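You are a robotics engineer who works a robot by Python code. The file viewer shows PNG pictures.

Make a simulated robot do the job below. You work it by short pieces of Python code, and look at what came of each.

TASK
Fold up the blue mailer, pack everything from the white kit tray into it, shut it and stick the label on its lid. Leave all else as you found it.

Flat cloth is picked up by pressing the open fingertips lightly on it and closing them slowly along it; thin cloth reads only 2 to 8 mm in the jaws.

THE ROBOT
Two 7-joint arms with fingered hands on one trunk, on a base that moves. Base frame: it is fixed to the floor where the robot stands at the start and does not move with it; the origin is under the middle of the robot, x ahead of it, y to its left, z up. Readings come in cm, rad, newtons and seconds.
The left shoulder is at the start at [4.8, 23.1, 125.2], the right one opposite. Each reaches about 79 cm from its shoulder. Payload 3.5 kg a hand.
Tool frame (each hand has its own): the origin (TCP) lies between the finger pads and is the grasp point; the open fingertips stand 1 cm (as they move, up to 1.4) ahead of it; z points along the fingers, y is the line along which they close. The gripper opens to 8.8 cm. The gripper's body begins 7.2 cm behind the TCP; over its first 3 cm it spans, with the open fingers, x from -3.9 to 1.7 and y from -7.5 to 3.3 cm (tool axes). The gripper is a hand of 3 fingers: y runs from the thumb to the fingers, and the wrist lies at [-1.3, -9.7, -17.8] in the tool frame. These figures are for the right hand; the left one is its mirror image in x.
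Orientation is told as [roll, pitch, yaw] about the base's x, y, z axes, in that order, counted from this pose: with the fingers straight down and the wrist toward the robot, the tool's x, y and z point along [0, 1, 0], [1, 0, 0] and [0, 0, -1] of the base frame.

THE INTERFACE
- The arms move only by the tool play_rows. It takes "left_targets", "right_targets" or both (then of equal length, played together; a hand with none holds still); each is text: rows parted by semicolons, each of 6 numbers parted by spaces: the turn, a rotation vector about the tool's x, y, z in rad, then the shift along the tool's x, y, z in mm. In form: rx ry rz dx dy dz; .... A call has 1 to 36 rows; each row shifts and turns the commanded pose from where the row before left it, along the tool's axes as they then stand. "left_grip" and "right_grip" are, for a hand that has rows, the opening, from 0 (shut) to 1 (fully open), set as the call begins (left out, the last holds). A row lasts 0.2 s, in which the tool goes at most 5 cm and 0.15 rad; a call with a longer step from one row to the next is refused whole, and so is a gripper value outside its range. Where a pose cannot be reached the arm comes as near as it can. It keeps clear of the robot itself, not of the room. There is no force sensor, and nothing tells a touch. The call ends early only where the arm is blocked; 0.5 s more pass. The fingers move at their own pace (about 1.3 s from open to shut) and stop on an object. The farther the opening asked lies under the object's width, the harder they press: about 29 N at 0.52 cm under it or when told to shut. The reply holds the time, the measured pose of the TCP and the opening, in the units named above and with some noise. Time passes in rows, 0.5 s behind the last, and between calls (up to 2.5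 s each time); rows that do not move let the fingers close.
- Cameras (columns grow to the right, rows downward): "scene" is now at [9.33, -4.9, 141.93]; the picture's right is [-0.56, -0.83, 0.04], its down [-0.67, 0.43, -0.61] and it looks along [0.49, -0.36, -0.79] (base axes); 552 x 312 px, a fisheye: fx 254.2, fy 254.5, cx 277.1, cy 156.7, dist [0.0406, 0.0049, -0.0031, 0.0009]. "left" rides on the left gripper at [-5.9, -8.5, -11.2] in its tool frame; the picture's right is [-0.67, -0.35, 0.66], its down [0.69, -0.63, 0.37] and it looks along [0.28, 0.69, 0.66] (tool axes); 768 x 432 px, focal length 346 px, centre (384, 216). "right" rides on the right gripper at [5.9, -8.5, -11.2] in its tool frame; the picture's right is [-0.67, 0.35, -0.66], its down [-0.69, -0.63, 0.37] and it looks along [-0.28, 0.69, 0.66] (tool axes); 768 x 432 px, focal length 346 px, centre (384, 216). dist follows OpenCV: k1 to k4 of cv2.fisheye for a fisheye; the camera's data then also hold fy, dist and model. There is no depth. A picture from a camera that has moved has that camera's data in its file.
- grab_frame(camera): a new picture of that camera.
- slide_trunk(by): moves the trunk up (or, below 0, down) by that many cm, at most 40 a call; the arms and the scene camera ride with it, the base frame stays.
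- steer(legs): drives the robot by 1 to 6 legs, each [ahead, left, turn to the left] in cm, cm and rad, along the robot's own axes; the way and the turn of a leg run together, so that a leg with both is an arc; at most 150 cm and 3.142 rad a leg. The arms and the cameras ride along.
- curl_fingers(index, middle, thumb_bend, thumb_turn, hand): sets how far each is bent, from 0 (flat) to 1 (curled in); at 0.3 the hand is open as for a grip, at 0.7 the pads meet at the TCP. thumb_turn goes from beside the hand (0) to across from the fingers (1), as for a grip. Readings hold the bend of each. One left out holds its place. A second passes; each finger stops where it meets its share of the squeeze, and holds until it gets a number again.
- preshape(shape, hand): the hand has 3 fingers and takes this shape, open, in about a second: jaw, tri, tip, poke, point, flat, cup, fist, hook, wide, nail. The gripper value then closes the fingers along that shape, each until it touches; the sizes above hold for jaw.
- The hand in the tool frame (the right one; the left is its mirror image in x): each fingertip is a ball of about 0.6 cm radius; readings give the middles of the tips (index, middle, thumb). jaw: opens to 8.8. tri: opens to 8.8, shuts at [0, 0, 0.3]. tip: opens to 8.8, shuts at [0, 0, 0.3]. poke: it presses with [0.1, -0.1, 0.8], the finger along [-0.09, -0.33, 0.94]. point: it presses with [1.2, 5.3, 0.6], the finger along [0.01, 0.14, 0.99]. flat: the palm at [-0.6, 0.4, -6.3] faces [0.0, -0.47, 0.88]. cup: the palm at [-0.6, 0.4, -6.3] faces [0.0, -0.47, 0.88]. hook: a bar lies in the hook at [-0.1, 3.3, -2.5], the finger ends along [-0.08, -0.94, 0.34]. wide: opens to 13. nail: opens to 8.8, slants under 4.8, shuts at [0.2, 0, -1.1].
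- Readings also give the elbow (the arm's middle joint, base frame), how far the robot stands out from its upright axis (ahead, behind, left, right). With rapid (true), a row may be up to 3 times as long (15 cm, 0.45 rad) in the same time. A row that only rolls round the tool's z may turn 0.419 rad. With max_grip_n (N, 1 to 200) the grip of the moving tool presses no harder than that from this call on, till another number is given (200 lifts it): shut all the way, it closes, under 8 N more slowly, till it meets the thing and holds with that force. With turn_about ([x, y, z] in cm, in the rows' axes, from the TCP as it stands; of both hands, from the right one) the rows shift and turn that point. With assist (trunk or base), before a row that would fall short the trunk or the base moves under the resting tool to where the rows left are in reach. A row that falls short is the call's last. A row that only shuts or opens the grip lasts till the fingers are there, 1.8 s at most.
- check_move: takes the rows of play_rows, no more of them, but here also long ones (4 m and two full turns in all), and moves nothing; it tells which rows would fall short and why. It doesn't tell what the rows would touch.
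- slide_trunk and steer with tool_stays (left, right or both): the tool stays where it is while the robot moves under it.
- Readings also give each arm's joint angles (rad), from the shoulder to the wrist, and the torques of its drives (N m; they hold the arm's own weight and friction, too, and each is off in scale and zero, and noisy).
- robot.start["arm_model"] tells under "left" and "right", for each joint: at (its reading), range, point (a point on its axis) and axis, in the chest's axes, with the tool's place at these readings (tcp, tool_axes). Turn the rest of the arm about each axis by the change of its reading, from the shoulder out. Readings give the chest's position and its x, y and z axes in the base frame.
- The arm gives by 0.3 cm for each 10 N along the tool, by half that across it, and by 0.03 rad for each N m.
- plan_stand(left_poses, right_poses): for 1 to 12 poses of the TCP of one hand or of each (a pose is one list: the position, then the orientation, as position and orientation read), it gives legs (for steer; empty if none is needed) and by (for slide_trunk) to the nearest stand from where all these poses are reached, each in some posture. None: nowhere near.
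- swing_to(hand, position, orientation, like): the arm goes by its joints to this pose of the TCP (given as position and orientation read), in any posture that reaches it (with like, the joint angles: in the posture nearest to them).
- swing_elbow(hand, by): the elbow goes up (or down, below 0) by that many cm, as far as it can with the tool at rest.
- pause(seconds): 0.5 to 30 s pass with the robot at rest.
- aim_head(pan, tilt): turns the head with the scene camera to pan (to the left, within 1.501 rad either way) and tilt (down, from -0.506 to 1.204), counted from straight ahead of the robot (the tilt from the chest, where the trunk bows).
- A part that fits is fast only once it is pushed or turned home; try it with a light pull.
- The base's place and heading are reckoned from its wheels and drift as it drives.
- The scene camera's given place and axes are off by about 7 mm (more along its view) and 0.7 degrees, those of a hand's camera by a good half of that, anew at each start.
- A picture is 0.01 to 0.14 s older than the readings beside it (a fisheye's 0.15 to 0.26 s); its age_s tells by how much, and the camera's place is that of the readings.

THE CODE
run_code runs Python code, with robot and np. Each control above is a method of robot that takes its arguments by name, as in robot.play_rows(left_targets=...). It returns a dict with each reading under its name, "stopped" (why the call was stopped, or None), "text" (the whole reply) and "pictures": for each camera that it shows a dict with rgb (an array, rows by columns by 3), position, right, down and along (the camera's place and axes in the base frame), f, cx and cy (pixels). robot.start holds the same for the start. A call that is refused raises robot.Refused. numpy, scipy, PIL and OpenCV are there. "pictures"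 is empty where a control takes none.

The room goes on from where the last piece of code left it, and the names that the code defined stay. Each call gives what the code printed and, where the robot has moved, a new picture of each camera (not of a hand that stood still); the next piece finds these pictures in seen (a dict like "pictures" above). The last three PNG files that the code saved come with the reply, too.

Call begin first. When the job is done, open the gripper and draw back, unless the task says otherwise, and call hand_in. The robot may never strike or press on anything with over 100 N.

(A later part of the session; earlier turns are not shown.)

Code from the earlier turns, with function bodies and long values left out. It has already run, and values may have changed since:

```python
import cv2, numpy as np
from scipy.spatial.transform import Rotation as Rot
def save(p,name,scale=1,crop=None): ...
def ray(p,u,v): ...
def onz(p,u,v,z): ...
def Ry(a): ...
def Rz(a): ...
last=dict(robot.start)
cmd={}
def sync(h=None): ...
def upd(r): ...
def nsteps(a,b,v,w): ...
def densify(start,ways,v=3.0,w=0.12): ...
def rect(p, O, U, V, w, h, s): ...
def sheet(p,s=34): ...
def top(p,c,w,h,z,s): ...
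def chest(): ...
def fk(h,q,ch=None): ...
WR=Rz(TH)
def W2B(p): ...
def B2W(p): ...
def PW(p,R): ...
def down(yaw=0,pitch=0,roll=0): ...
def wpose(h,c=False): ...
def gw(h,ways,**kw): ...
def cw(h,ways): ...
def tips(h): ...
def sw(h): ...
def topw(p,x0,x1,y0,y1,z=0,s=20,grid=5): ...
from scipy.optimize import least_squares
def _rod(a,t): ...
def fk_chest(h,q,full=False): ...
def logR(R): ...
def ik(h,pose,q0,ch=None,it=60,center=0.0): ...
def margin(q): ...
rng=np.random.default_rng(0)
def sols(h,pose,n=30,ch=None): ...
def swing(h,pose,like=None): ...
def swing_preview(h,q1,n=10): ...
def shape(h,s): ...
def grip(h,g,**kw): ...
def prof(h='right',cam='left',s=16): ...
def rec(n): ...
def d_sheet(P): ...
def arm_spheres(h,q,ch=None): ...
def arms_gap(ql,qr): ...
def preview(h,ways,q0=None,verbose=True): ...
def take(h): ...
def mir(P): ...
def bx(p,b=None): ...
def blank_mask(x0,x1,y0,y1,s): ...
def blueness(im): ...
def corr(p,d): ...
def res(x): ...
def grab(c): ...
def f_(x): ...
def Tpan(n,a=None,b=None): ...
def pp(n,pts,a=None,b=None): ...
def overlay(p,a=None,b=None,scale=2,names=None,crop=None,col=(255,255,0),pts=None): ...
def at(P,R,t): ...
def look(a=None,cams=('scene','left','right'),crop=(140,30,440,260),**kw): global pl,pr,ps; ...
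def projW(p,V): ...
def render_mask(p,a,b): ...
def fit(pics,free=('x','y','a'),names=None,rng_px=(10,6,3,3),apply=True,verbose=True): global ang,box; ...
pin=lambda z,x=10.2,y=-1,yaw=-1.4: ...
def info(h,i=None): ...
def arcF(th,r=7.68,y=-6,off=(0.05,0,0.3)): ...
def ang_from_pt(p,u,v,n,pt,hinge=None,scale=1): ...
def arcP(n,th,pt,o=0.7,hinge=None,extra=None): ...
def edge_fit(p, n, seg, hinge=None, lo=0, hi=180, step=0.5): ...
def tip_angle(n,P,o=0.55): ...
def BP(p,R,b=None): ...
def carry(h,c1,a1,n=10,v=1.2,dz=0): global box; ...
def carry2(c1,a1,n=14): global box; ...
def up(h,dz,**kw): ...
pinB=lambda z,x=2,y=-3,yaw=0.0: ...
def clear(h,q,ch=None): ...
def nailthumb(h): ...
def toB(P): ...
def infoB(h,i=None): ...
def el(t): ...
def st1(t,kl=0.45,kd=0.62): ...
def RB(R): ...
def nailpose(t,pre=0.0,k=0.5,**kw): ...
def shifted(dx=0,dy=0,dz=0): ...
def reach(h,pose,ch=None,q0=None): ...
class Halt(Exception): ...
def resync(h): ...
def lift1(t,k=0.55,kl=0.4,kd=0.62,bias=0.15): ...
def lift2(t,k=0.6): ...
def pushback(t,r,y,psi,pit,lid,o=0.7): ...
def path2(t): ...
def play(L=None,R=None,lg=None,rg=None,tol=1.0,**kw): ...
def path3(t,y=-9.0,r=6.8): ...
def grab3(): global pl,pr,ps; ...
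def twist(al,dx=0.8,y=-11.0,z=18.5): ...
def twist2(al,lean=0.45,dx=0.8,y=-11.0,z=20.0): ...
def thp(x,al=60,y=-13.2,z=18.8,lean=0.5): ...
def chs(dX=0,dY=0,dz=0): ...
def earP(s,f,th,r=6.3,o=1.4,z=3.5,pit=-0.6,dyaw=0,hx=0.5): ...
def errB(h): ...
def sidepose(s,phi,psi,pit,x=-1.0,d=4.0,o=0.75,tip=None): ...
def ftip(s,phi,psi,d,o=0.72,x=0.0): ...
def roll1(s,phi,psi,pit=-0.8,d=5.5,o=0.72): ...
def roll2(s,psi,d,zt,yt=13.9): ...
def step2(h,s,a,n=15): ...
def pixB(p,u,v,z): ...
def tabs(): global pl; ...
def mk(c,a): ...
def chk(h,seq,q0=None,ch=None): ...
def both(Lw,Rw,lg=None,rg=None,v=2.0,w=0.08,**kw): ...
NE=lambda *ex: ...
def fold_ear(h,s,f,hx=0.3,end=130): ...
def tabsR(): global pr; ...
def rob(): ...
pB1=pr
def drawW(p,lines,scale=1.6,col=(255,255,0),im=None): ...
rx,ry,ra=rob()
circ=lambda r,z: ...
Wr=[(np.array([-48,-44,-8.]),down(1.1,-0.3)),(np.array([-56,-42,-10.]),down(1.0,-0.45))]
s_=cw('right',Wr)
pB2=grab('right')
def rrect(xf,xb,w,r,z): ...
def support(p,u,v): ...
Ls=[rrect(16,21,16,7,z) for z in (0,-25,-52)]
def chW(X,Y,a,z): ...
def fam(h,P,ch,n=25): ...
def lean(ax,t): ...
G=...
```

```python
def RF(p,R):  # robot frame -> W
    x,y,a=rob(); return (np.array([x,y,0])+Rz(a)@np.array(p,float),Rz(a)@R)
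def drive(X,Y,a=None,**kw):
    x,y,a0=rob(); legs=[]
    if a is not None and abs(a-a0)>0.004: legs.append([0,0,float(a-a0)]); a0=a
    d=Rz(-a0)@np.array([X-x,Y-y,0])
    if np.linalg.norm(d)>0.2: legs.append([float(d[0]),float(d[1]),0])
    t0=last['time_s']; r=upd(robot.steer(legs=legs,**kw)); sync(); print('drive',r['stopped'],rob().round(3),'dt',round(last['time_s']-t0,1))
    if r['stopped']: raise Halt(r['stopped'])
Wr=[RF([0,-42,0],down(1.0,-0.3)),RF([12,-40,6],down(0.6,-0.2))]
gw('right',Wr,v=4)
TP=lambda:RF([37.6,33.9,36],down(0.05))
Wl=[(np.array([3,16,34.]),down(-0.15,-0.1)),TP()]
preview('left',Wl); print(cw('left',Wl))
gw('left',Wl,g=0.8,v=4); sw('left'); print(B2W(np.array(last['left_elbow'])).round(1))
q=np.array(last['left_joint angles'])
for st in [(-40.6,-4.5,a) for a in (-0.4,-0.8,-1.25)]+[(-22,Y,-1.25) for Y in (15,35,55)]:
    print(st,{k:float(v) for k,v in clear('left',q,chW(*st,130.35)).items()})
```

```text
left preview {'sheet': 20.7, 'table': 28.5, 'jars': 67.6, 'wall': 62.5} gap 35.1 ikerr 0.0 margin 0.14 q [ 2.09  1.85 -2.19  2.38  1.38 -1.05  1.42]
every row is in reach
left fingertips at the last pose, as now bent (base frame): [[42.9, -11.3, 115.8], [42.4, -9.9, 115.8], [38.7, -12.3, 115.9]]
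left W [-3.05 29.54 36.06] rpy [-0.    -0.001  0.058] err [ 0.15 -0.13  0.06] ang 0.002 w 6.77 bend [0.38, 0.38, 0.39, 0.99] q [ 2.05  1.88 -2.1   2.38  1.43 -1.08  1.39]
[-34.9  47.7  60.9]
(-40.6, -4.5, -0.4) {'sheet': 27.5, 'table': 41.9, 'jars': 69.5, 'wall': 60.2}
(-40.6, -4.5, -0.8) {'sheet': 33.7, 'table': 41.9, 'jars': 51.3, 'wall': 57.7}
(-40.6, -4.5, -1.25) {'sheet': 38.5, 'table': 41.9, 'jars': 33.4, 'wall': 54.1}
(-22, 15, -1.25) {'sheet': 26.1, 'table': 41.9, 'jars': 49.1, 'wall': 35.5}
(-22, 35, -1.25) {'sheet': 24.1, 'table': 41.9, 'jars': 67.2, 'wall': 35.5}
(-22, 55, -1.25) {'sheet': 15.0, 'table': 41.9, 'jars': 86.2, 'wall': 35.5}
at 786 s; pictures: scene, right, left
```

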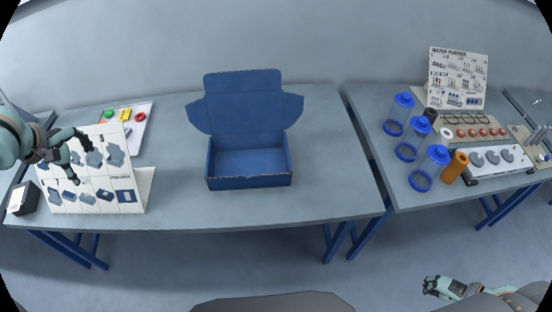

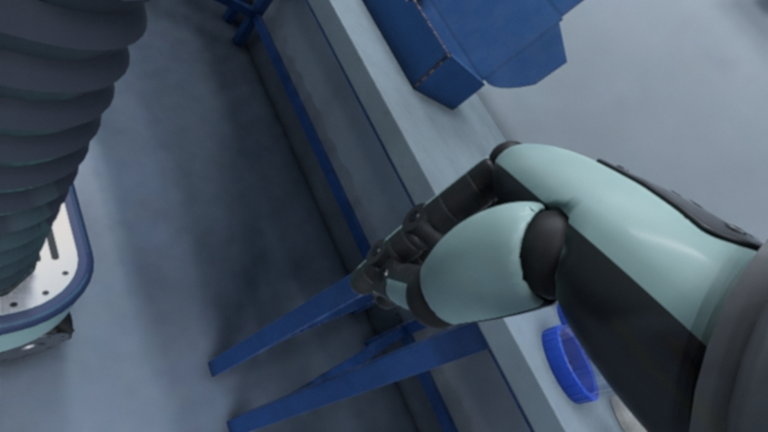

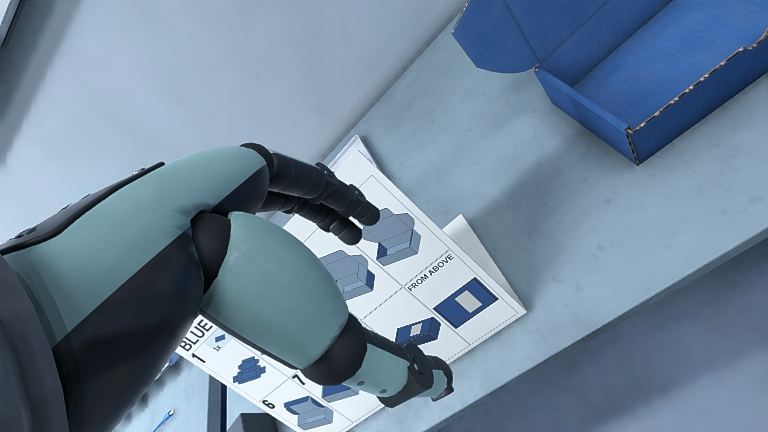

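```python
drive(-27,15,-1.25)
upd(robot.aim_head(pan=1.1,tilt=1.0))
LM=lambda:[[[-0.55,-44,0.1],[-0.55,105,0.1]],[[5.6,33.3,1],[20.7,33.3,27.6],[20.7,77.5,27.6],[5.6,77.5,1],[5.6,33.3,1]]]
ps,pl=grab('scene'),grab('left')
save(drawW(ps,LM(),scale=2.6,im=overlay(ps,scale=2.6)),'a.png'); save(drawW(pl,LM(),im=overlay(pl,scale=1.6)),'b.png')
```

```text
drive None [-27.533  15.164  -1.225] dt 5.5
at 793 s; pictures: scene, right, left, a.png, b.png
```

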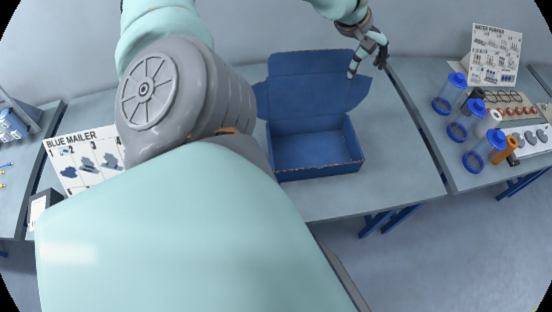

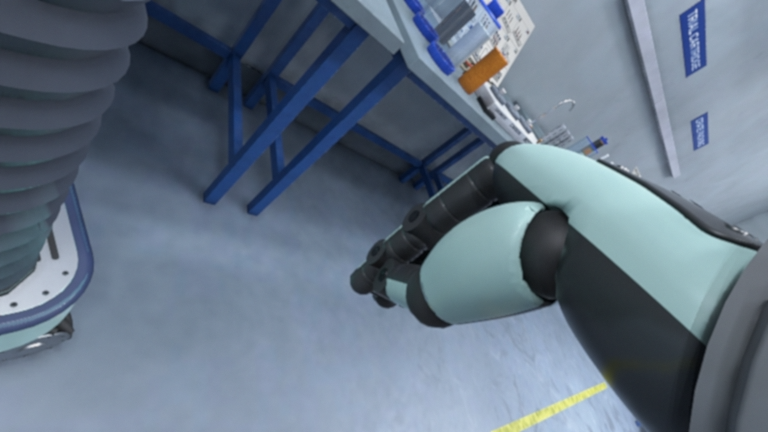

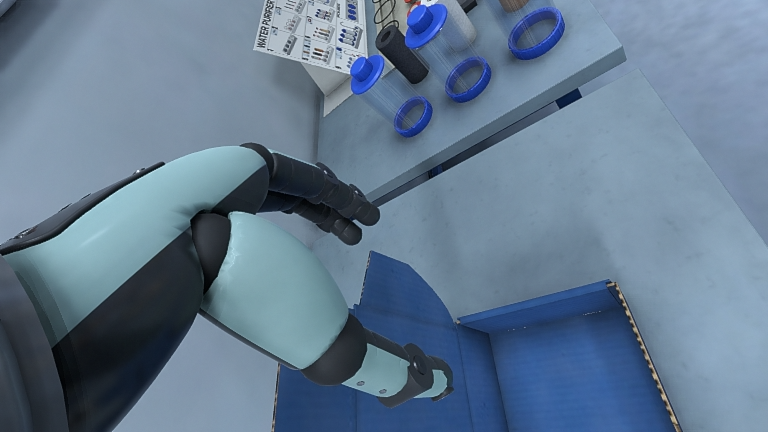

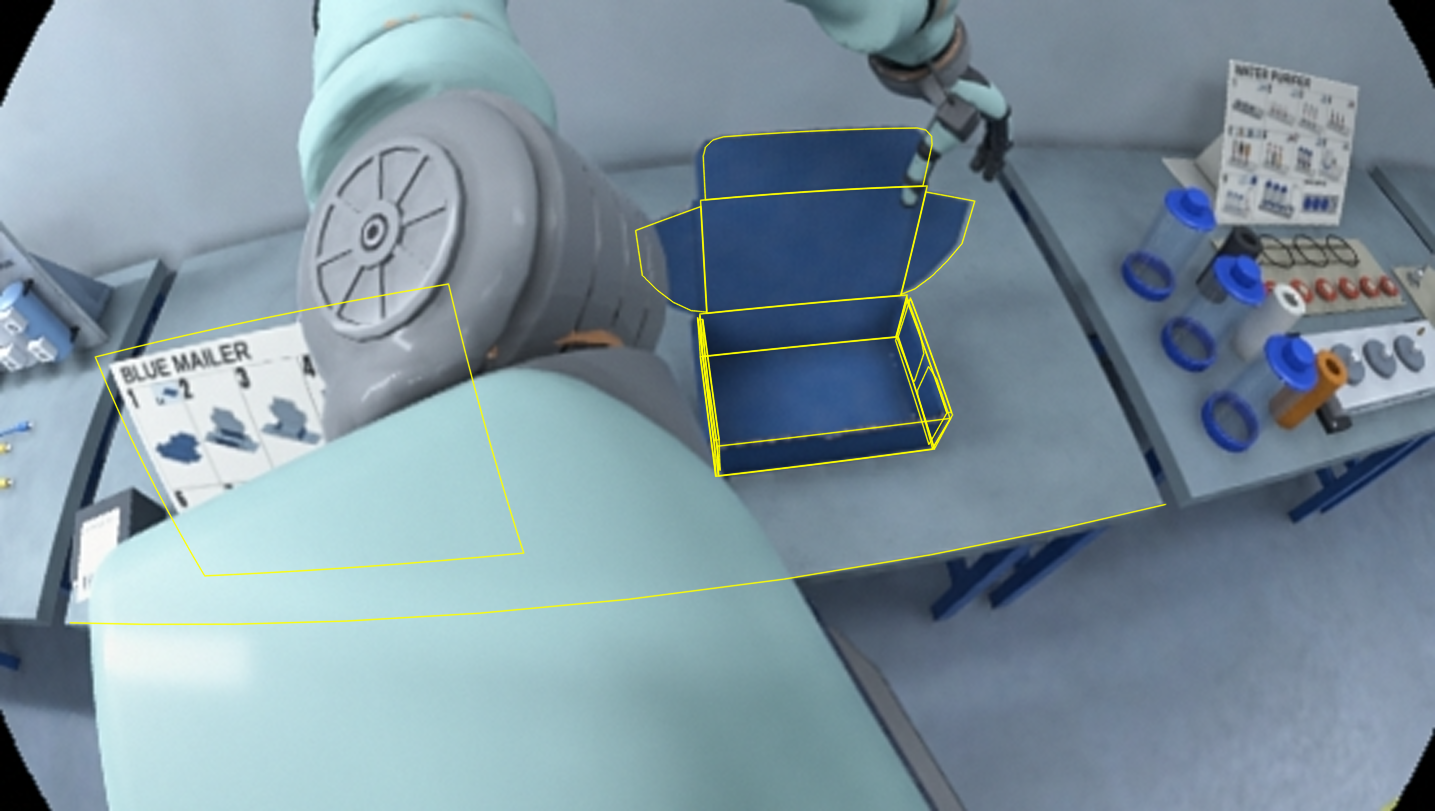

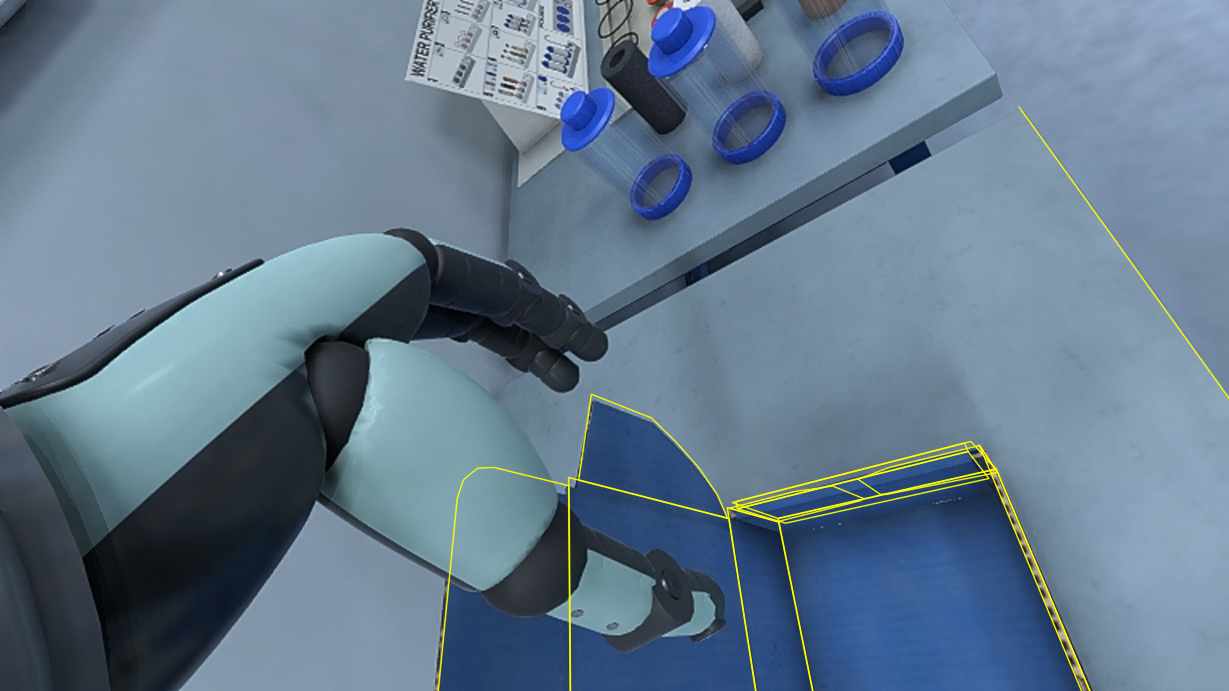

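```python
drive(-22.3,55,-1.25); sw('left')
P3=lambda x,y,z,R:(np.array([x,y,z],float),R)
Wl=[P3(35,45,36,down(-0.9)),P3(42,68,32,down(-0.6))]
preview('left',Wl); print(cw('left',Wl))
def cl(h='left'):
    q=np.array(last[h+'_joint angles']); c=clear(h,q); print('  clr',{k:float(v) for k,v in c.items()},'elbow',B2W(np.array(last[h+'_elbow'])).round(0),'q',q.round(2)); return c
gw('left',Wl[:1],v=4); cl()
gw('left',Wl[1:],v=4); cl()
ps,pl=grab('scene'),grab('left'); pA1=pl
save(drawW(ps,LM(),scale=2.6,im=overlay(ps,scale=2.6)),'a.png'); save(drawW(pl,LM()),'b.png'); save(topw(pl,25,68,38,75,z=2.3,s=24),'c.png')
```

```text
drive None [-21.885  54.592  -1.25 ] dt 3.0
left W [22.05 29.12 36.04] rpy [ 0.001  0.001 -1.193] err [0. 0. 0.] ang 0.0 w 6.77 bend [0.38, 0.38, 0.39, 0.99] q [ 2.05  1.88 -2.1   2.38  1.43 -1.09  1.39]
left preview {'sheet': 14.0, 'table': 34.6, 'jars': 87.5, 'wall': 23.0} gap 35.2 ikerr 3.45 margin 0.02 q [ 0.82  2.55 -1.91  1.92  2.84 -0.22 -0.68]
every row is in reach
left fingertips at the last pose, as now bent (base frame): [[77.6, 35.9, 111.7], [78.0, 37.3, 111.6], [69.9, 39.1, 111.8]]
  clr {'sheet': 17.7, 'table': 41.0, 'jars': 100.9, 'wall': 33.1} elbow [21. 81. 55.] q [ 1.85  2.51 -1.92  2.31  1.64 -1.14  0.89]
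Traceback (most recent call last):
  File "code144", line 8, in <module>
    gw('left',Wl[1:],v=4); cl()
    ~~^^^^^^^^^^^^^^^^^^^
  File "code15", line 12, in gw
    return go(h,[PW(*a) for a in ways],**kw)
  File "code6", line 60, in go
    return play(L=P,lg=g,**kw) if h=='left' else play(R=P,rg=g,**kw)
           ~~~~^^^^^^^^^^^^^^^
  File "code76", line 23, in play
    raise Halt(str(r['stopped'])+str(odd))
Halt: None['left hand out of reach, approached as far as the arm can: row 2 (row 2: joint 2 at its end (1 is at the shoulder); short by 2.5 cm and 0.035 rad)']
at 800 s; pictures: scene, right, left
```

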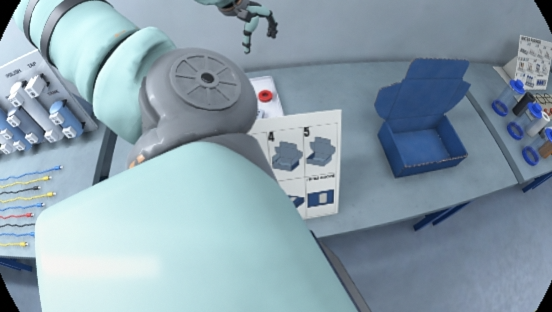

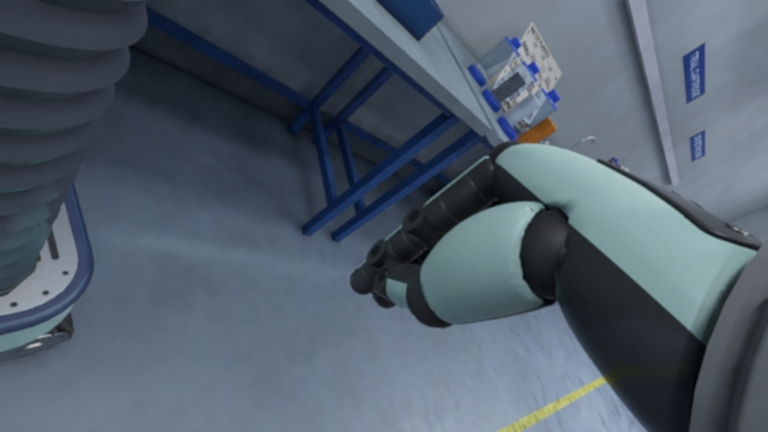

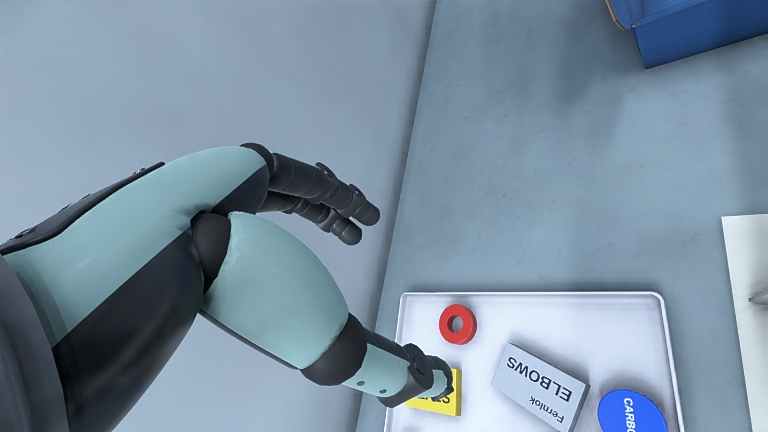

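```python
resync('left'); sw('left'); cl()
pA1=grab('left')
P,Q,pts,axs=fk('left',np.array(last['left_joint angles'])); print((axs@WR).round(2)[:3],B2W(pts).round(1)[:4])
def best(h,P,ch,n=10,q2max=1.6):
    F=[f for f in fam(h,P,ch,n) if f[0][1]<q2max]
    if not F: return None
    return max(F,key=lambda f:min(f[1]*20,f[2]))
import time; t0=time.time()
for st in ((-22,62,-0.9,130.35),(-22,70,-1.25,130.35),(-22,72,-1.0,130.35)):
    ch=chW(*st); P,Q,pts,_=fk('left',np.zeros(7),ch); print(st,'shoulder',B2W(pts[1]).round(1))
    for k,(xy,R) in G.items():
        b=best('left',(np.r_[xy,1.6],R),ch)
        print('  ',k,None if b is None else (b[0].round(2).tolist(),round(float(b[1]),2),b[2],b[3].round(0).tolist()))
print(time.time()-t0)
```

```text
left W [36.21 49.31 35.35] rpy [-0.004  0.004 -0.846] err [0. 0. 0.] ang 0.0 w 6.77 bend [0.38, 0.38, 0.39, 0.99] q [ 1.15  2.56 -1.6   2.29  1.67 -0.61  0.71]
  clr {'sheet': 17.3, 'table': 40.2, 'jars': 104.8, 'wall': 31.4} elbow [18. 80. 65.] q [ 1.15  2.56 -1.6   2.29  1.67 -0.61  0.71]
[[-0.91 -0.3  -0.29]
 [-0.12 -0.48  0.87]
 [-0.45 -0.75 -0.48]] [[-5.  58.8 49.6]
 [ 1.7 59.1 50.7]
 [ 5.8 65.9 55. ]
 [17.8 80.4 64.8]]
(-22, 62, -0.9, 130.35) shoulder [-2.2 76.  50.4]
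   green ([0.76, 0.91, -2.08, 0.45, 1.75, 0.31, 0.45], 0.42, 3.5, [25.0, 74.0, 36.0])
   orange ([0.78, 1.22, -1.76, 1.11, 0.43, -0.33, 2.09], 0.8, 8.6, [27.0, 80.0, 43.0])
   yellow None
   ring None
   grey ([0.95, 0.76, -2.3, 0.37, 0.16, 1.17, 0.74], 0.27, 4.1, [25.0, 68.0, 37.0])
   teal ([0.64, 1.36, -1.65, 1.5, -0.6, -0.24, 2.42], 0.58, 5.2, [27.0, 84.0, 44.0])
   blue ([0.92, 1.18, -1.89, 1.39, 0.56, 0.19, 0.72], 0.68, 6.2, [28.0, 77.0, 44.0])
(-22, 70, -1.25, 130.35) shoulder [ 1.4 76.4 50.4]
   green ([0.42, 1.26, -1.64, 0.85, 2.31, 0.43, -0.28], 0.56, 8.8, [30.0, 77.0, 40.0])
   orange ([0.37, 1.44, -1.49, 1.29, 0.26, -0.45, 2.47], 0.53, 11.0, [31.0, 80.0, 45.0])
   yellow ([0.7, 1.11, -2.09, 0.62, 1.18, 0.5, 0.27], 0.48, 8.2, [29.0, 70.0, 39.0])
   ring ([0.9, 0.93, -2.02, 0.66, 1.17, -0.55, 2.11], 0.55, 6.9, [27.0, 63.0, 39.0])
   grey ([0.57, 1.19, -1.48, 0.81, -0.26, 0.83, 0.97], 0.77, 8.9, [30.0, 73.0, 40.0])
   teal ([-0.05, 1.47, -1.02, 1.62, 2.56, 0.38, -1.02], 0.3, 6.6, [30.0, 85.0, 45.0])
   blue ([0.39, 1.4, -1.37, 1.52, 1.25, 0.09, 0.08], 0.99, 7.5, [31.0, 78.0, 44.0])
(-22, 72, -1.0, 130.35) shoulder [-0.9 84.  50.4]
   green ([0.62, 0.89, -1.24, 0.46, -0.38, -0.08, 2.1], 0.42, 2.6, [25.0, 80.0, 34.0])
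   orange ([0.87, 1.15, -1.84, 1.08, 0.63, -0.43, 2.1], 0.72, 9.4, [29.0, 82.0, 43.0])
   yellow None
   ring None
   grey None
   teal ([0.77, 1.28, -1.75, 1.48, -0.18, -0.34, 2.21], 0.79, 6.2, [29.0, 86.0, 44.0])
   blue ([1.13, 1.01, -2.2, 1.28, -1.76, -0.28, -2.67], 0.33, 6.6, [29.0, 75.0, 45.0])
2.7534453868865967
at 802 s; pictures: scene
```

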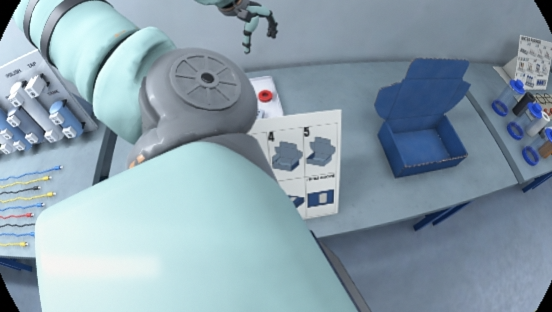

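```python
TP=lambda:RF([49,30,36],down(0.05))
def mon(h,ways,step=5,lim=3.0,g=None,v=4,verbose=True):
    if isinstance(ways,tuple): ways=[ways]
    P=densify(cmd[h],[PW(*a) for a in ways],v,0.12); n=max(1,int(round(step/v))); mn=99
    for i in range(0,len(P),n):
        q=np.array(last[h+'_joint angles'])
        for p in P[i:i+n]: q,ep,er,_=ik(h,p,q,it=15)
        c=clear(h,q)
        if c['sheet']<lim: cl(h); raise Halt('sheet ahead %.1f'%c['sheet'])
        play(**({'L':P[i:i+n],'lg':g} if h=='left' else {'R':P[i:i+n],'rg':g})); g=None
        mn=min(mn,clear(h,np.array(last[h+'_joint angles']))['sheet'])
    if verbose: print('  min sheet',mn,end=''); cl(h)
gw('left',[P3(33,42,36,down(-0.95)),P3(22,29,36,down(-1.19)),TP()],v=4); cl()
drive(-22,70,-1.25); sw('left')
mon('left',[P3(36,45,32,down(-1.0))],step=8)
mon('left',[P3(44,58,22,down(-0.8))],step=8)
pl=grab('left'); pA2=pl
save(drawW(pl,LM()),'b.png'); save(topw(pl,25,68,38,75,z=2.3,s=24),'c.png')
```

```text
clr {'sheet': 19.1, 'table': 40.7, 'jars': 74.0, 'wall': 34.1} elbow [31. 53. 56.] q [ 1.32  1.46 -1.23  2.01  1.52 -1.3   1.41]
drive None [-22.135  70.498  -1.247] dt 2.0
left W [21.74 33.35 35.67] rpy [ 0.005 -0.003 -1.202] err [0. 0. 0.] ang 0.0 w 6.77 bend [0.38, 0.38, 0.39, 0.99] q [ 1.32  1.47 -1.23  2.    1.53 -1.29  1.4 ]
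  min sheet 13.5  clr {'sheet': 14.3, 'table': 37.0, 'jars': 99.4, 'wall': 31.9} elbow [30. 81. 59.] q [ 1.05  1.87 -1.26  1.99  1.48 -0.88  1.12]
  min sheet 11.4  clr {'sheet': 11.8, 'table': 27.1, 'jars': 111.4, 'wall': 23.8} elbow [28. 84. 60.] q [ 0.77  2.01 -1.51  1.9   0.95 -0.36  1.37]
at 813 s; pictures: scene, right, left, b.png, c.png
```

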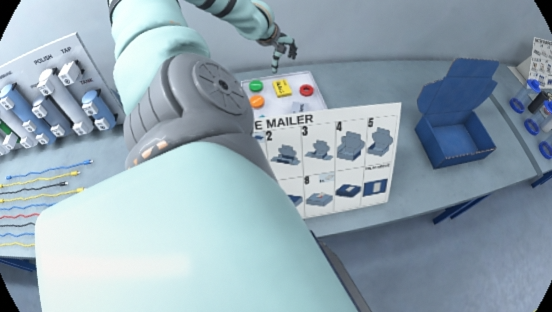

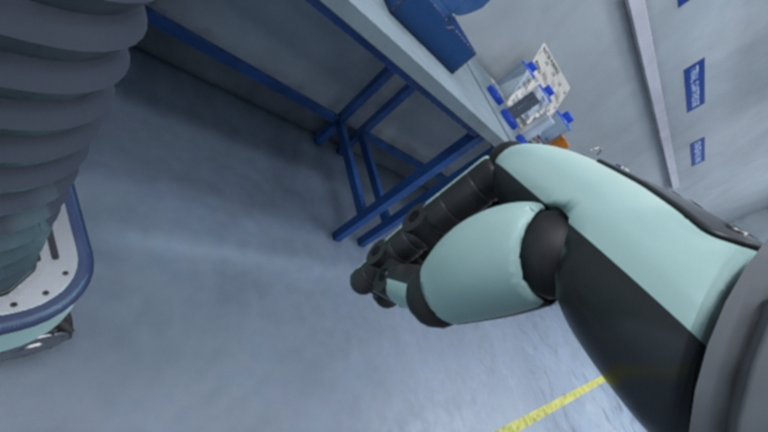

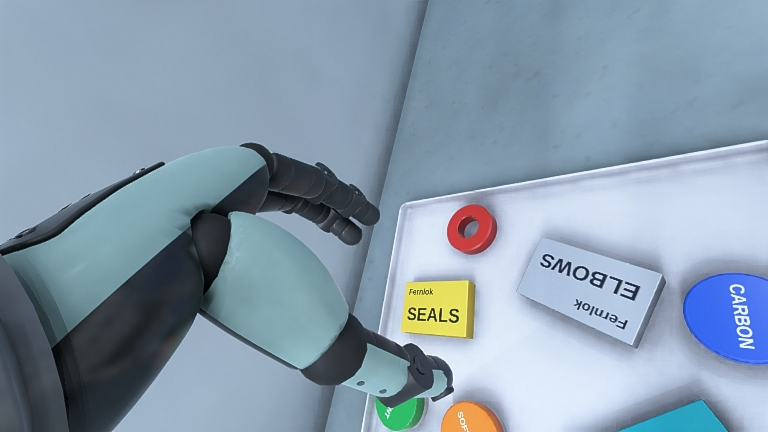

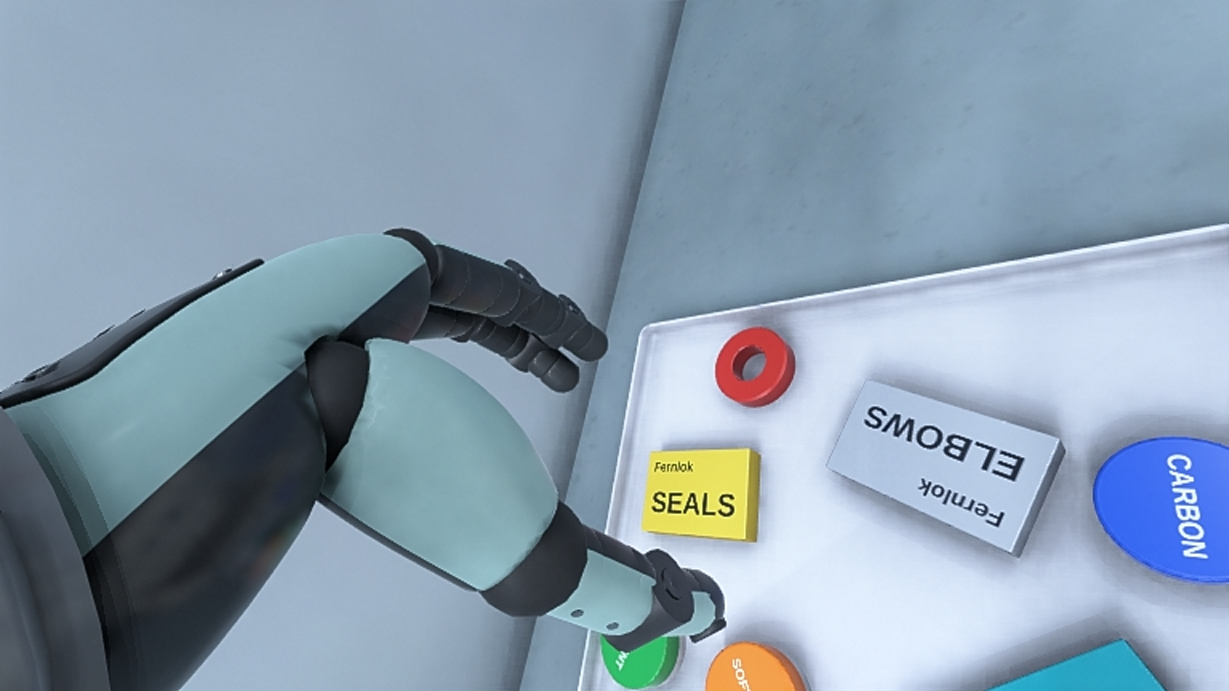

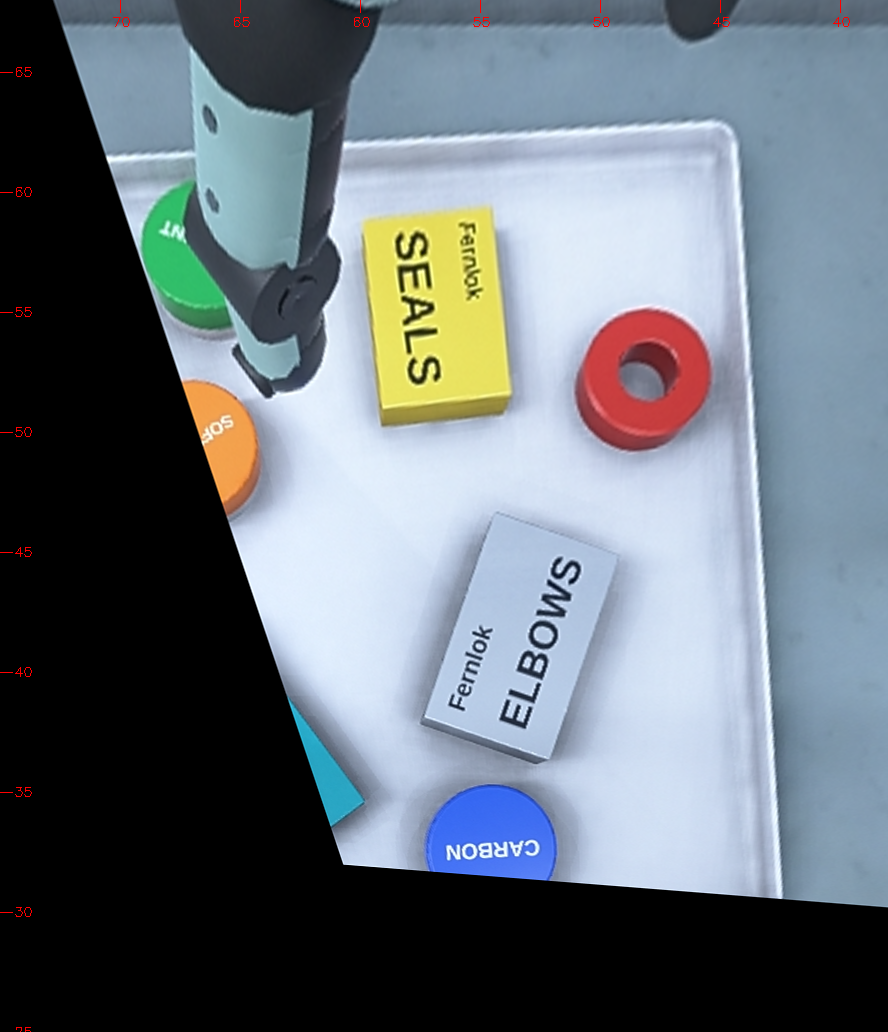

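```python
mon('left',[P3(50,70,20,down(-0.7))],step=8); pA3=grab('left')
mon('left',[P3(42,70,18,down(-0.6))],step=8); pA4=grab('left')
save(np.vstack([pA3['rgb'],pA4['rgb']]),'b.png')
save(np.hstack([topw(p,25,68,40,75,z=2.3,s=19) for p in (pA3,pA4)]),'c.png')
```

```text
min sheet 14.7  clr {'sheet': 17.0, 'table': 25.0, 'jars': 123.2, 'wall': 17.5} elbow [28. 86. 60.] q [ 0.91  2.06 -1.94  1.67  0.74  0.04  1.37]
  min sheet 8.6  clr {'sheet': 8.6, 'table': 23.1, 'jars': 123.3, 'wall': 25.6} elbow [24. 92. 58.] q [ 1.55  2.27 -2.46  2.    0.49 -0.42  1.69]
at 817 s; pictures: scene, left, b.png, c.png
```

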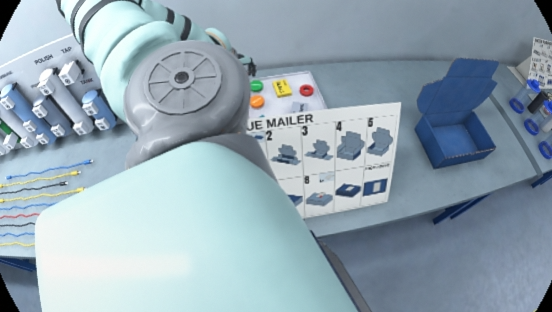

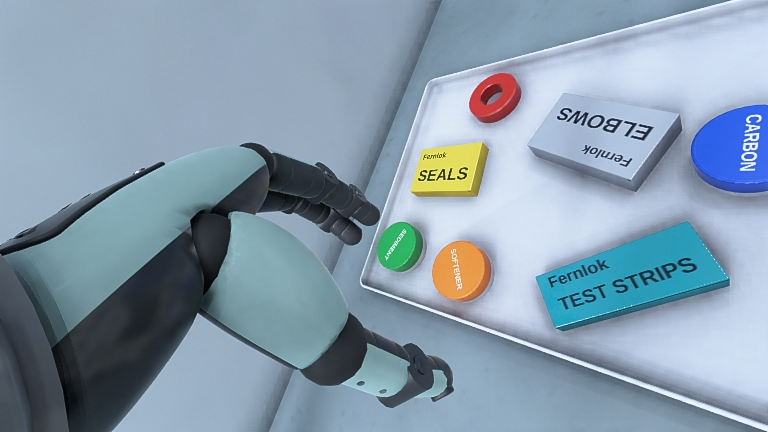

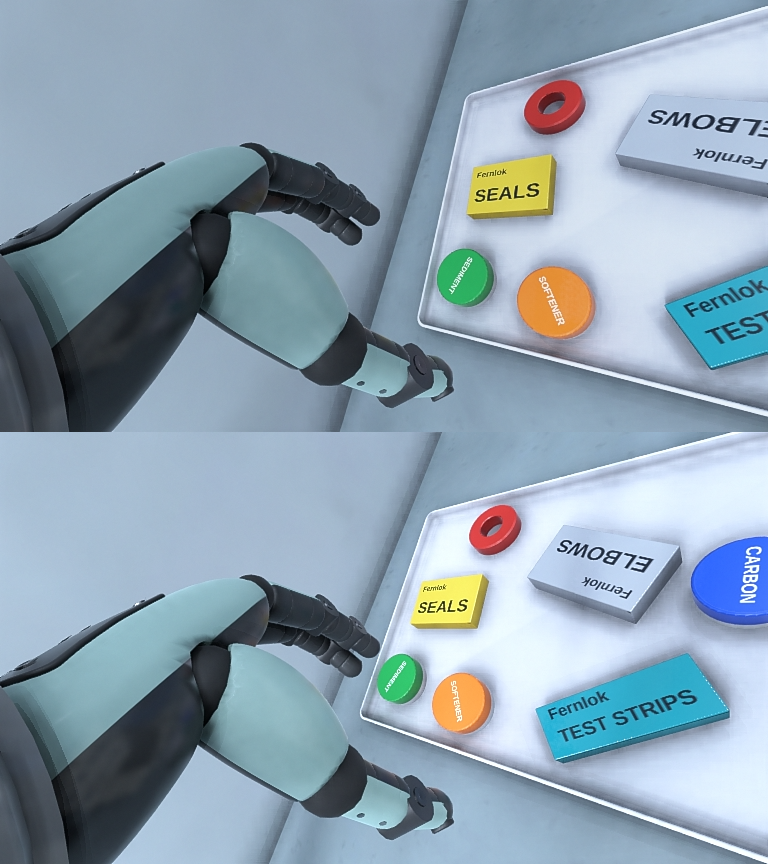

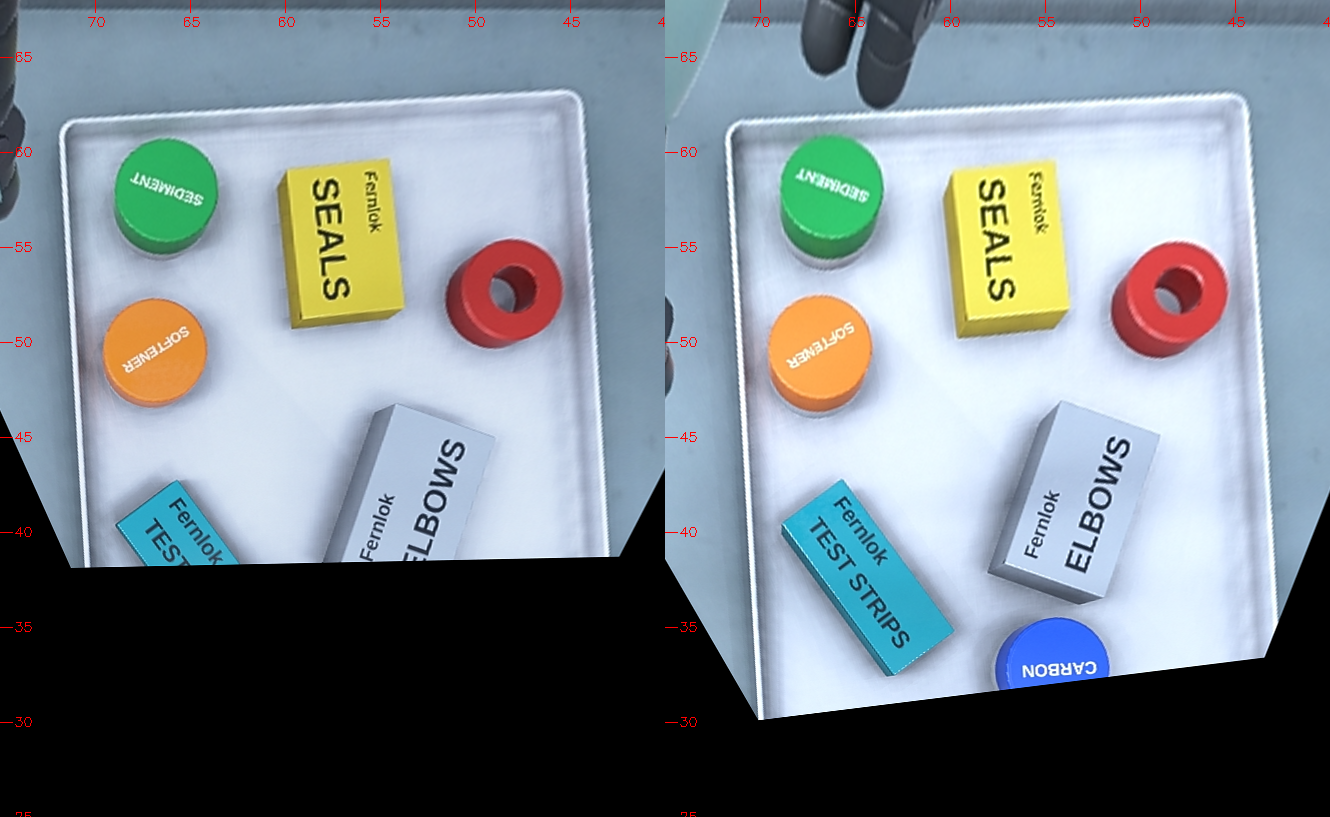

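```python
HUE={'green':(58,82),'orange':(5,20),'yellow':(22,36),'ring':(172,184),'teal':(88,100),'blue':(108,122)}
def imask(p,k):
    h=cv2.cvtColor(p['rgb'],cv2.COLOR_RGB2HSV).astype(int); a,b=HUE[k]
    m=(((h[...,0]-a)%180)<=(b-a))&(h[...,1]>(150 if k in('blue','teal') else 105))&(h[...,2]>55)
    return cv2.morphologyEx(m.astype(np.uint8),cv2.MORPH_OPEN,np.ones((2,2),np.uint8),anchor=(0,0)) if False else m.astype(np.uint8)
def verts(it):
    if 'r' in it: t=np.linspace(0,2*np.pi,48,endpoint=False); V=np.c_[it['r']*np.cos(t),it['r']*np.sin(t)]
    else: V=np.array([[1,1],[1,-1],[-1,-1],[-1,1]])*np.array([it['L'],it['W']])/2@Rz(it['a'])[:2,:2].T
    V=V+np.array([it['x'],it['y']]); return np.vstack([np.c_[V,np.full(len(V),z)] for z in (it['z0'],it['z1'])])
def hull(p,it):
    from scipy.spatial import ConvexHull
    q=projW(p,verts(it)); return q[ConvexHull(q).vertices]
def sdist(H,U):
    E=np.roll(H,-1,0)-H; N=np.c_[E[:,1],-E[:,0]]/np.linalg.norm(E,axis=1)[:,None]
    return ((U[:,None]-H[None])*N[None]).sum(2).max(1)
def contour(p,k,it):
    m=imask(p,k); H=hull(p,it); roi=np.zeros_like(m); cv2.fillConvexPoly(roi,np.round(H).astype(np.int32),1); roi=cv2.dilate(roi,np.ones((41,41),np.uint8))
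    m=cv2.morphologyEx(m*roi,cv2.MORPH_CLOSE,np.ones((3,3),np.uint8))
    big=cv2.resize(m.astype(np.float32),None,fx=3,fy=3,interpolation=cv2.INTER_LINEAR)>0.5
    cs,_=cv2.findContours(big.astype(np.uint8),cv2.RETR_EXTERNAL,cv2.CHAIN_APPROX_NONE)
    if not cs: return np.zeros((0,2))
    c=(max(cs,key=cv2.contourArea)[::3,0,:]+0.5)/3-0.5
    return c[(c[:,0]>2)&(c[:,0]<765)&(c[:,1]>2)&(c[:,1]<429)]
def fit_item(k,pics,free):
    it=IT[k]; Cs=[contour(p,k,it) for p in pics]
    def res(x):
        j=dict(it); j.update(zip(free,x)); return np.concatenate([sdist(hull(p,j),c) for p,c in zip(pics,Cs) if len(c)])
    so=least_squares(res,[it[f] for f in free],loss='cauchy',f_scale=1.0); it.update(zip(free,map(float,so.x)))
    print(k,{f:round(it[f],2) for f in it},'n',len(so.fun),'med',np.median(np.abs(so.fun)).round(2))
IT={'green':dict(x=58,y=66.3,r=2.65,z0=1.2,z1=2.3),'orange':dict(x=49.6,y=66.9,r=2.65,z0=1.2,z1=2.3),'blue':dict(x=32.8,y=54.5,r=2.65,z0=1.2,z1=2.3),
    'ring':dict(x=52.8,y=48.1,r=2.6,z0=0.4,z1=2.2),'yellow':dict(x=55.5,y=56.9,L=8,W=5.4,a=0.09,z0=0.4,z1=2.2),'teal':dict(x=37.6,y=64.2,L=10,W=4,a=0.6,z0=0.4,z1=2.3),
    'grey':dict(x=41.5,y=53.4,L=9,W=5.5,a=-0.33,z0=0.4,z1=2.5)}
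fit_item('green',[pA3,pA4],('x','y','r','z0','z1')); fit_item('orange',[pA2,pA3,pA4],('x','y','r','z0','z1')); fit_item('blue',[pA1,pA2,pA4],('x','y','r','z0','z1'))
fit_item('ring',[pA2,pA3,pA4],('x','y','r','z0','z1'))
fit_item('yellow',[pA2,pA3,pA4],('x','y','L','W','a','z0','z1')); fit_item('teal',[pA2,pA3,pA4],('x','y','L','W','a','z0','z1'))
def sweep(pics,x,y,r=2.0,zs=np.arange(1.0,3.6,0.05)):
    sc=[]
    for z in zs:
        I=[cv2.cvtColor(topw(p,x-r,x+r,y-r,y+r,z=z,s=16,grid=0),cv2.COLOR_RGB2GRAY).astype(float) for p in pics]; I=[(i-i.mean())/i.std() for i in I]
        sc.append(np.mean([(I[i]*I[j]).mean() for i in range(len(I)) for j in range(i)]))
    return round(float(zs[int(np.argmax(sc))]),2),round(max(sc),2)
print('grey',sweep([pA2,pA3,pA4],42,53.2),'yellow',sweep([pA2,pA3,pA4],55.5,57),'orange',sweep([pA3,pA4],49.6,66.9,1.8),'teal',sweep([pA3,pA4],40,66,1.3))
def draw_items(p,scale=1.6,ks=None):
    Ls=[]
    for k in (ks or IT):
        V=verts(IT[k]); n=len(V)//2; Ls+=[np.vstack([V[:n],V[:1]]),np.vstack([V[n:],V[n:n+1]])]
    return drawW(p,Ls,scale=scale,col=(0,0,0))
save(draw_items(pA4,2),'b.png')
```

```text
green {'x': 57.71, 'y': 66.29, 'r': 2.6, 'z0': 1.52, 'z1': 2.81} n 291 med 0.27
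orange {'x': 49.47, 'y': 66.87, 'r': 2.62, 'z0': 1.51, 'z1': 2.7} n 457 med 0.38
blue {'x': 32.66, 'y': 54.51, 'r': 2.63, 'z0': 1.29, 'z1': 2.69} n 518 med 0.55
ring {'x': 52.8, 'y': 47.86, 'r': 2.59, 'z0': 0.78, 'z1': 2.11} n 430 med 0.38
yellow {'x': 55.38, 'y': 56.79, 'L': 7.71, 'W': 5.26, 'a': 0.1, 'z0': 0.87, 'z1': 2.24} n 719 med 0.33
teal {'x': 37.59, 'y': 64.35, 'L': 9.85, 'W': 3.87, 'a': 0.63, 'z0': 0.97, 'z1': 2.51} n 787 med 0.29
grey (2.8, np.float64(0.52)) yellow (2.3, np.float64(0.52)) orange (2.95, np.float64(0.89)) teal (2.55, np.float64(0.97))
at 817 s; pictures: b.png
```

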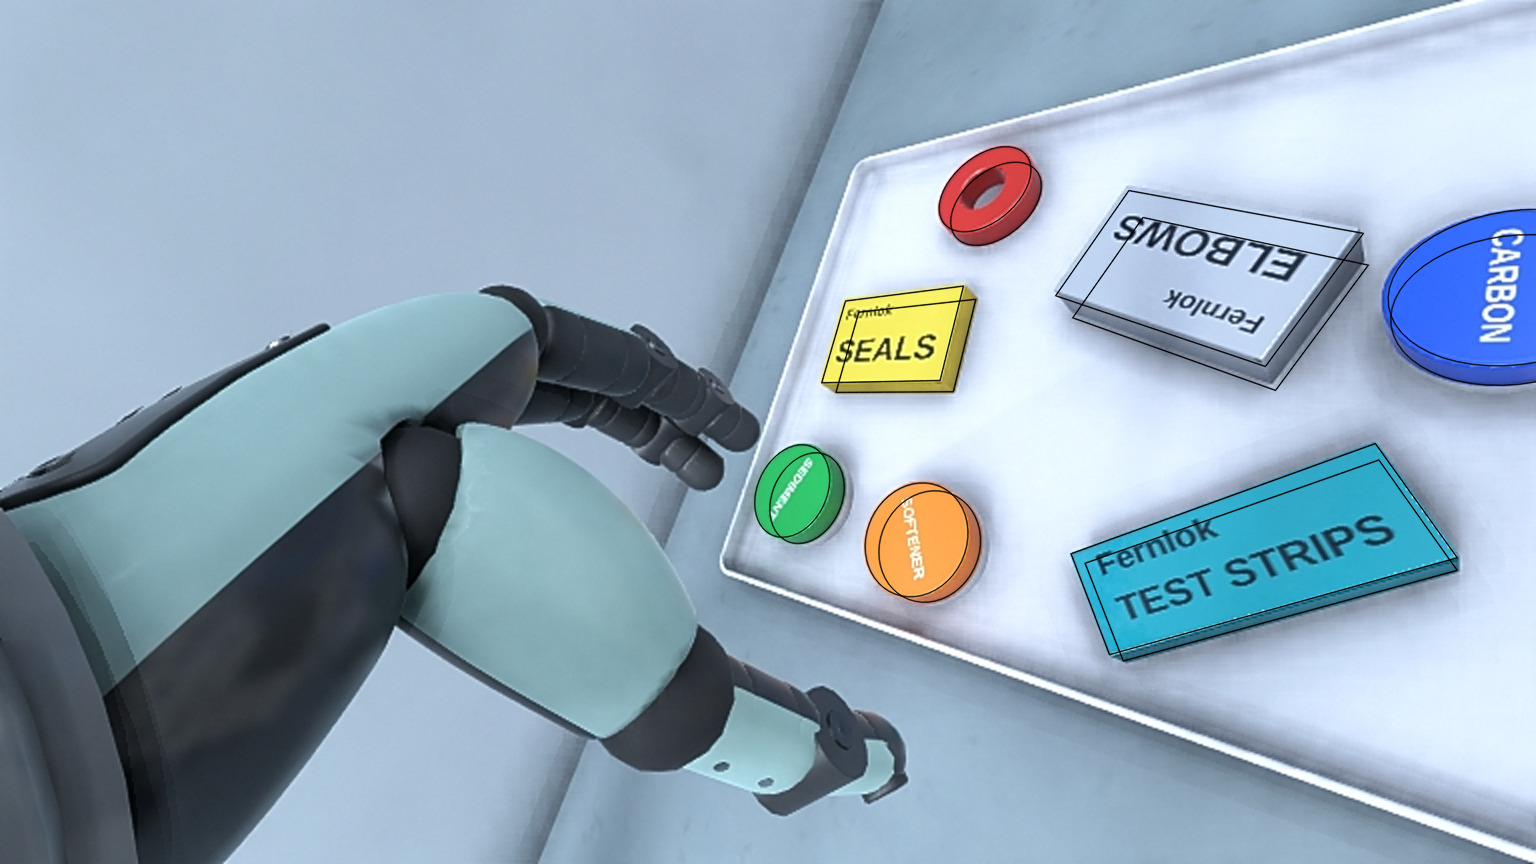

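```python
def pixW(p,u,v,z): return B2W(onz(p,u,v,80+z))
Cn=np.array([pixW(pA4,u/2-.25,v/2-.25,2.8) for u,v in ((1128,187),(1362,230),(1264,362),(1057,292))])
d=(Cn[0]+Cn[3]-Cn[1]-Cn[2])/2; e=(Cn[2]+Cn[3]-Cn[0]-Cn[1])/2
IT['grey'].update(x=Cn[:,0].mean(),y=Cn[:,1].mean(),L=np.linalg.norm(d),W=np.linalg.norm(e),a=np.arctan2(d[1],d[0]),z0=0.8,z1=2.8); print(IT['grey'])
def gR(yaw,ln=0,pit=0): return lean(yaw+np.pi/2,ln)@down(yaw,pit)
def gpose(k,z,R,dx=0):
    it=IT[k]; return (np.array([it['x'],it['y'],z])+R[:,0]*np.array([1,1,0])*dx,R)
Rg=gR(IT['grey']['a']-np.pi/2,0.17)
Wl=[P3(44,58,16,gR(-1.2,0.1)),gpose('grey',9,Rg)]
preview('left',Wl+[gpose('grey',1.8,Rg)])
mon('left',Wl,step=8,g=0.8)
pl=grab('left'); save(draw_items(pl,2),'b.png')
```

```text
{'x': np.float64(41.417957506200906), 'y': np.float64(53.43659181013851), 'L': np.float64(8.86963635170712), 'W': np.float64(5.409123081870441), 'a': np.float64(-0.33459240495184844), 'z0': 0.8, 'z1': 2.8}
left preview {'sheet': 6.4, 'table': 6.5, 'jars': 99, 'wall': 22.5} gap 35.4 ikerr 0.02 margin 0.02 q [ 0.12  1.21 -0.67  1.12 -1.01  0.62  1.38]
  min sheet 9.0  clr {'sheet': 11.9, 'table': 13.9, 'jars': 106.3, 'wall': 22.8} elbow [30. 83. 44.] q [ 0.03  1.51 -0.63  1.44 -0.93  0.54  1.57]
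at 823 s; pictures: scene, left, b.png
```

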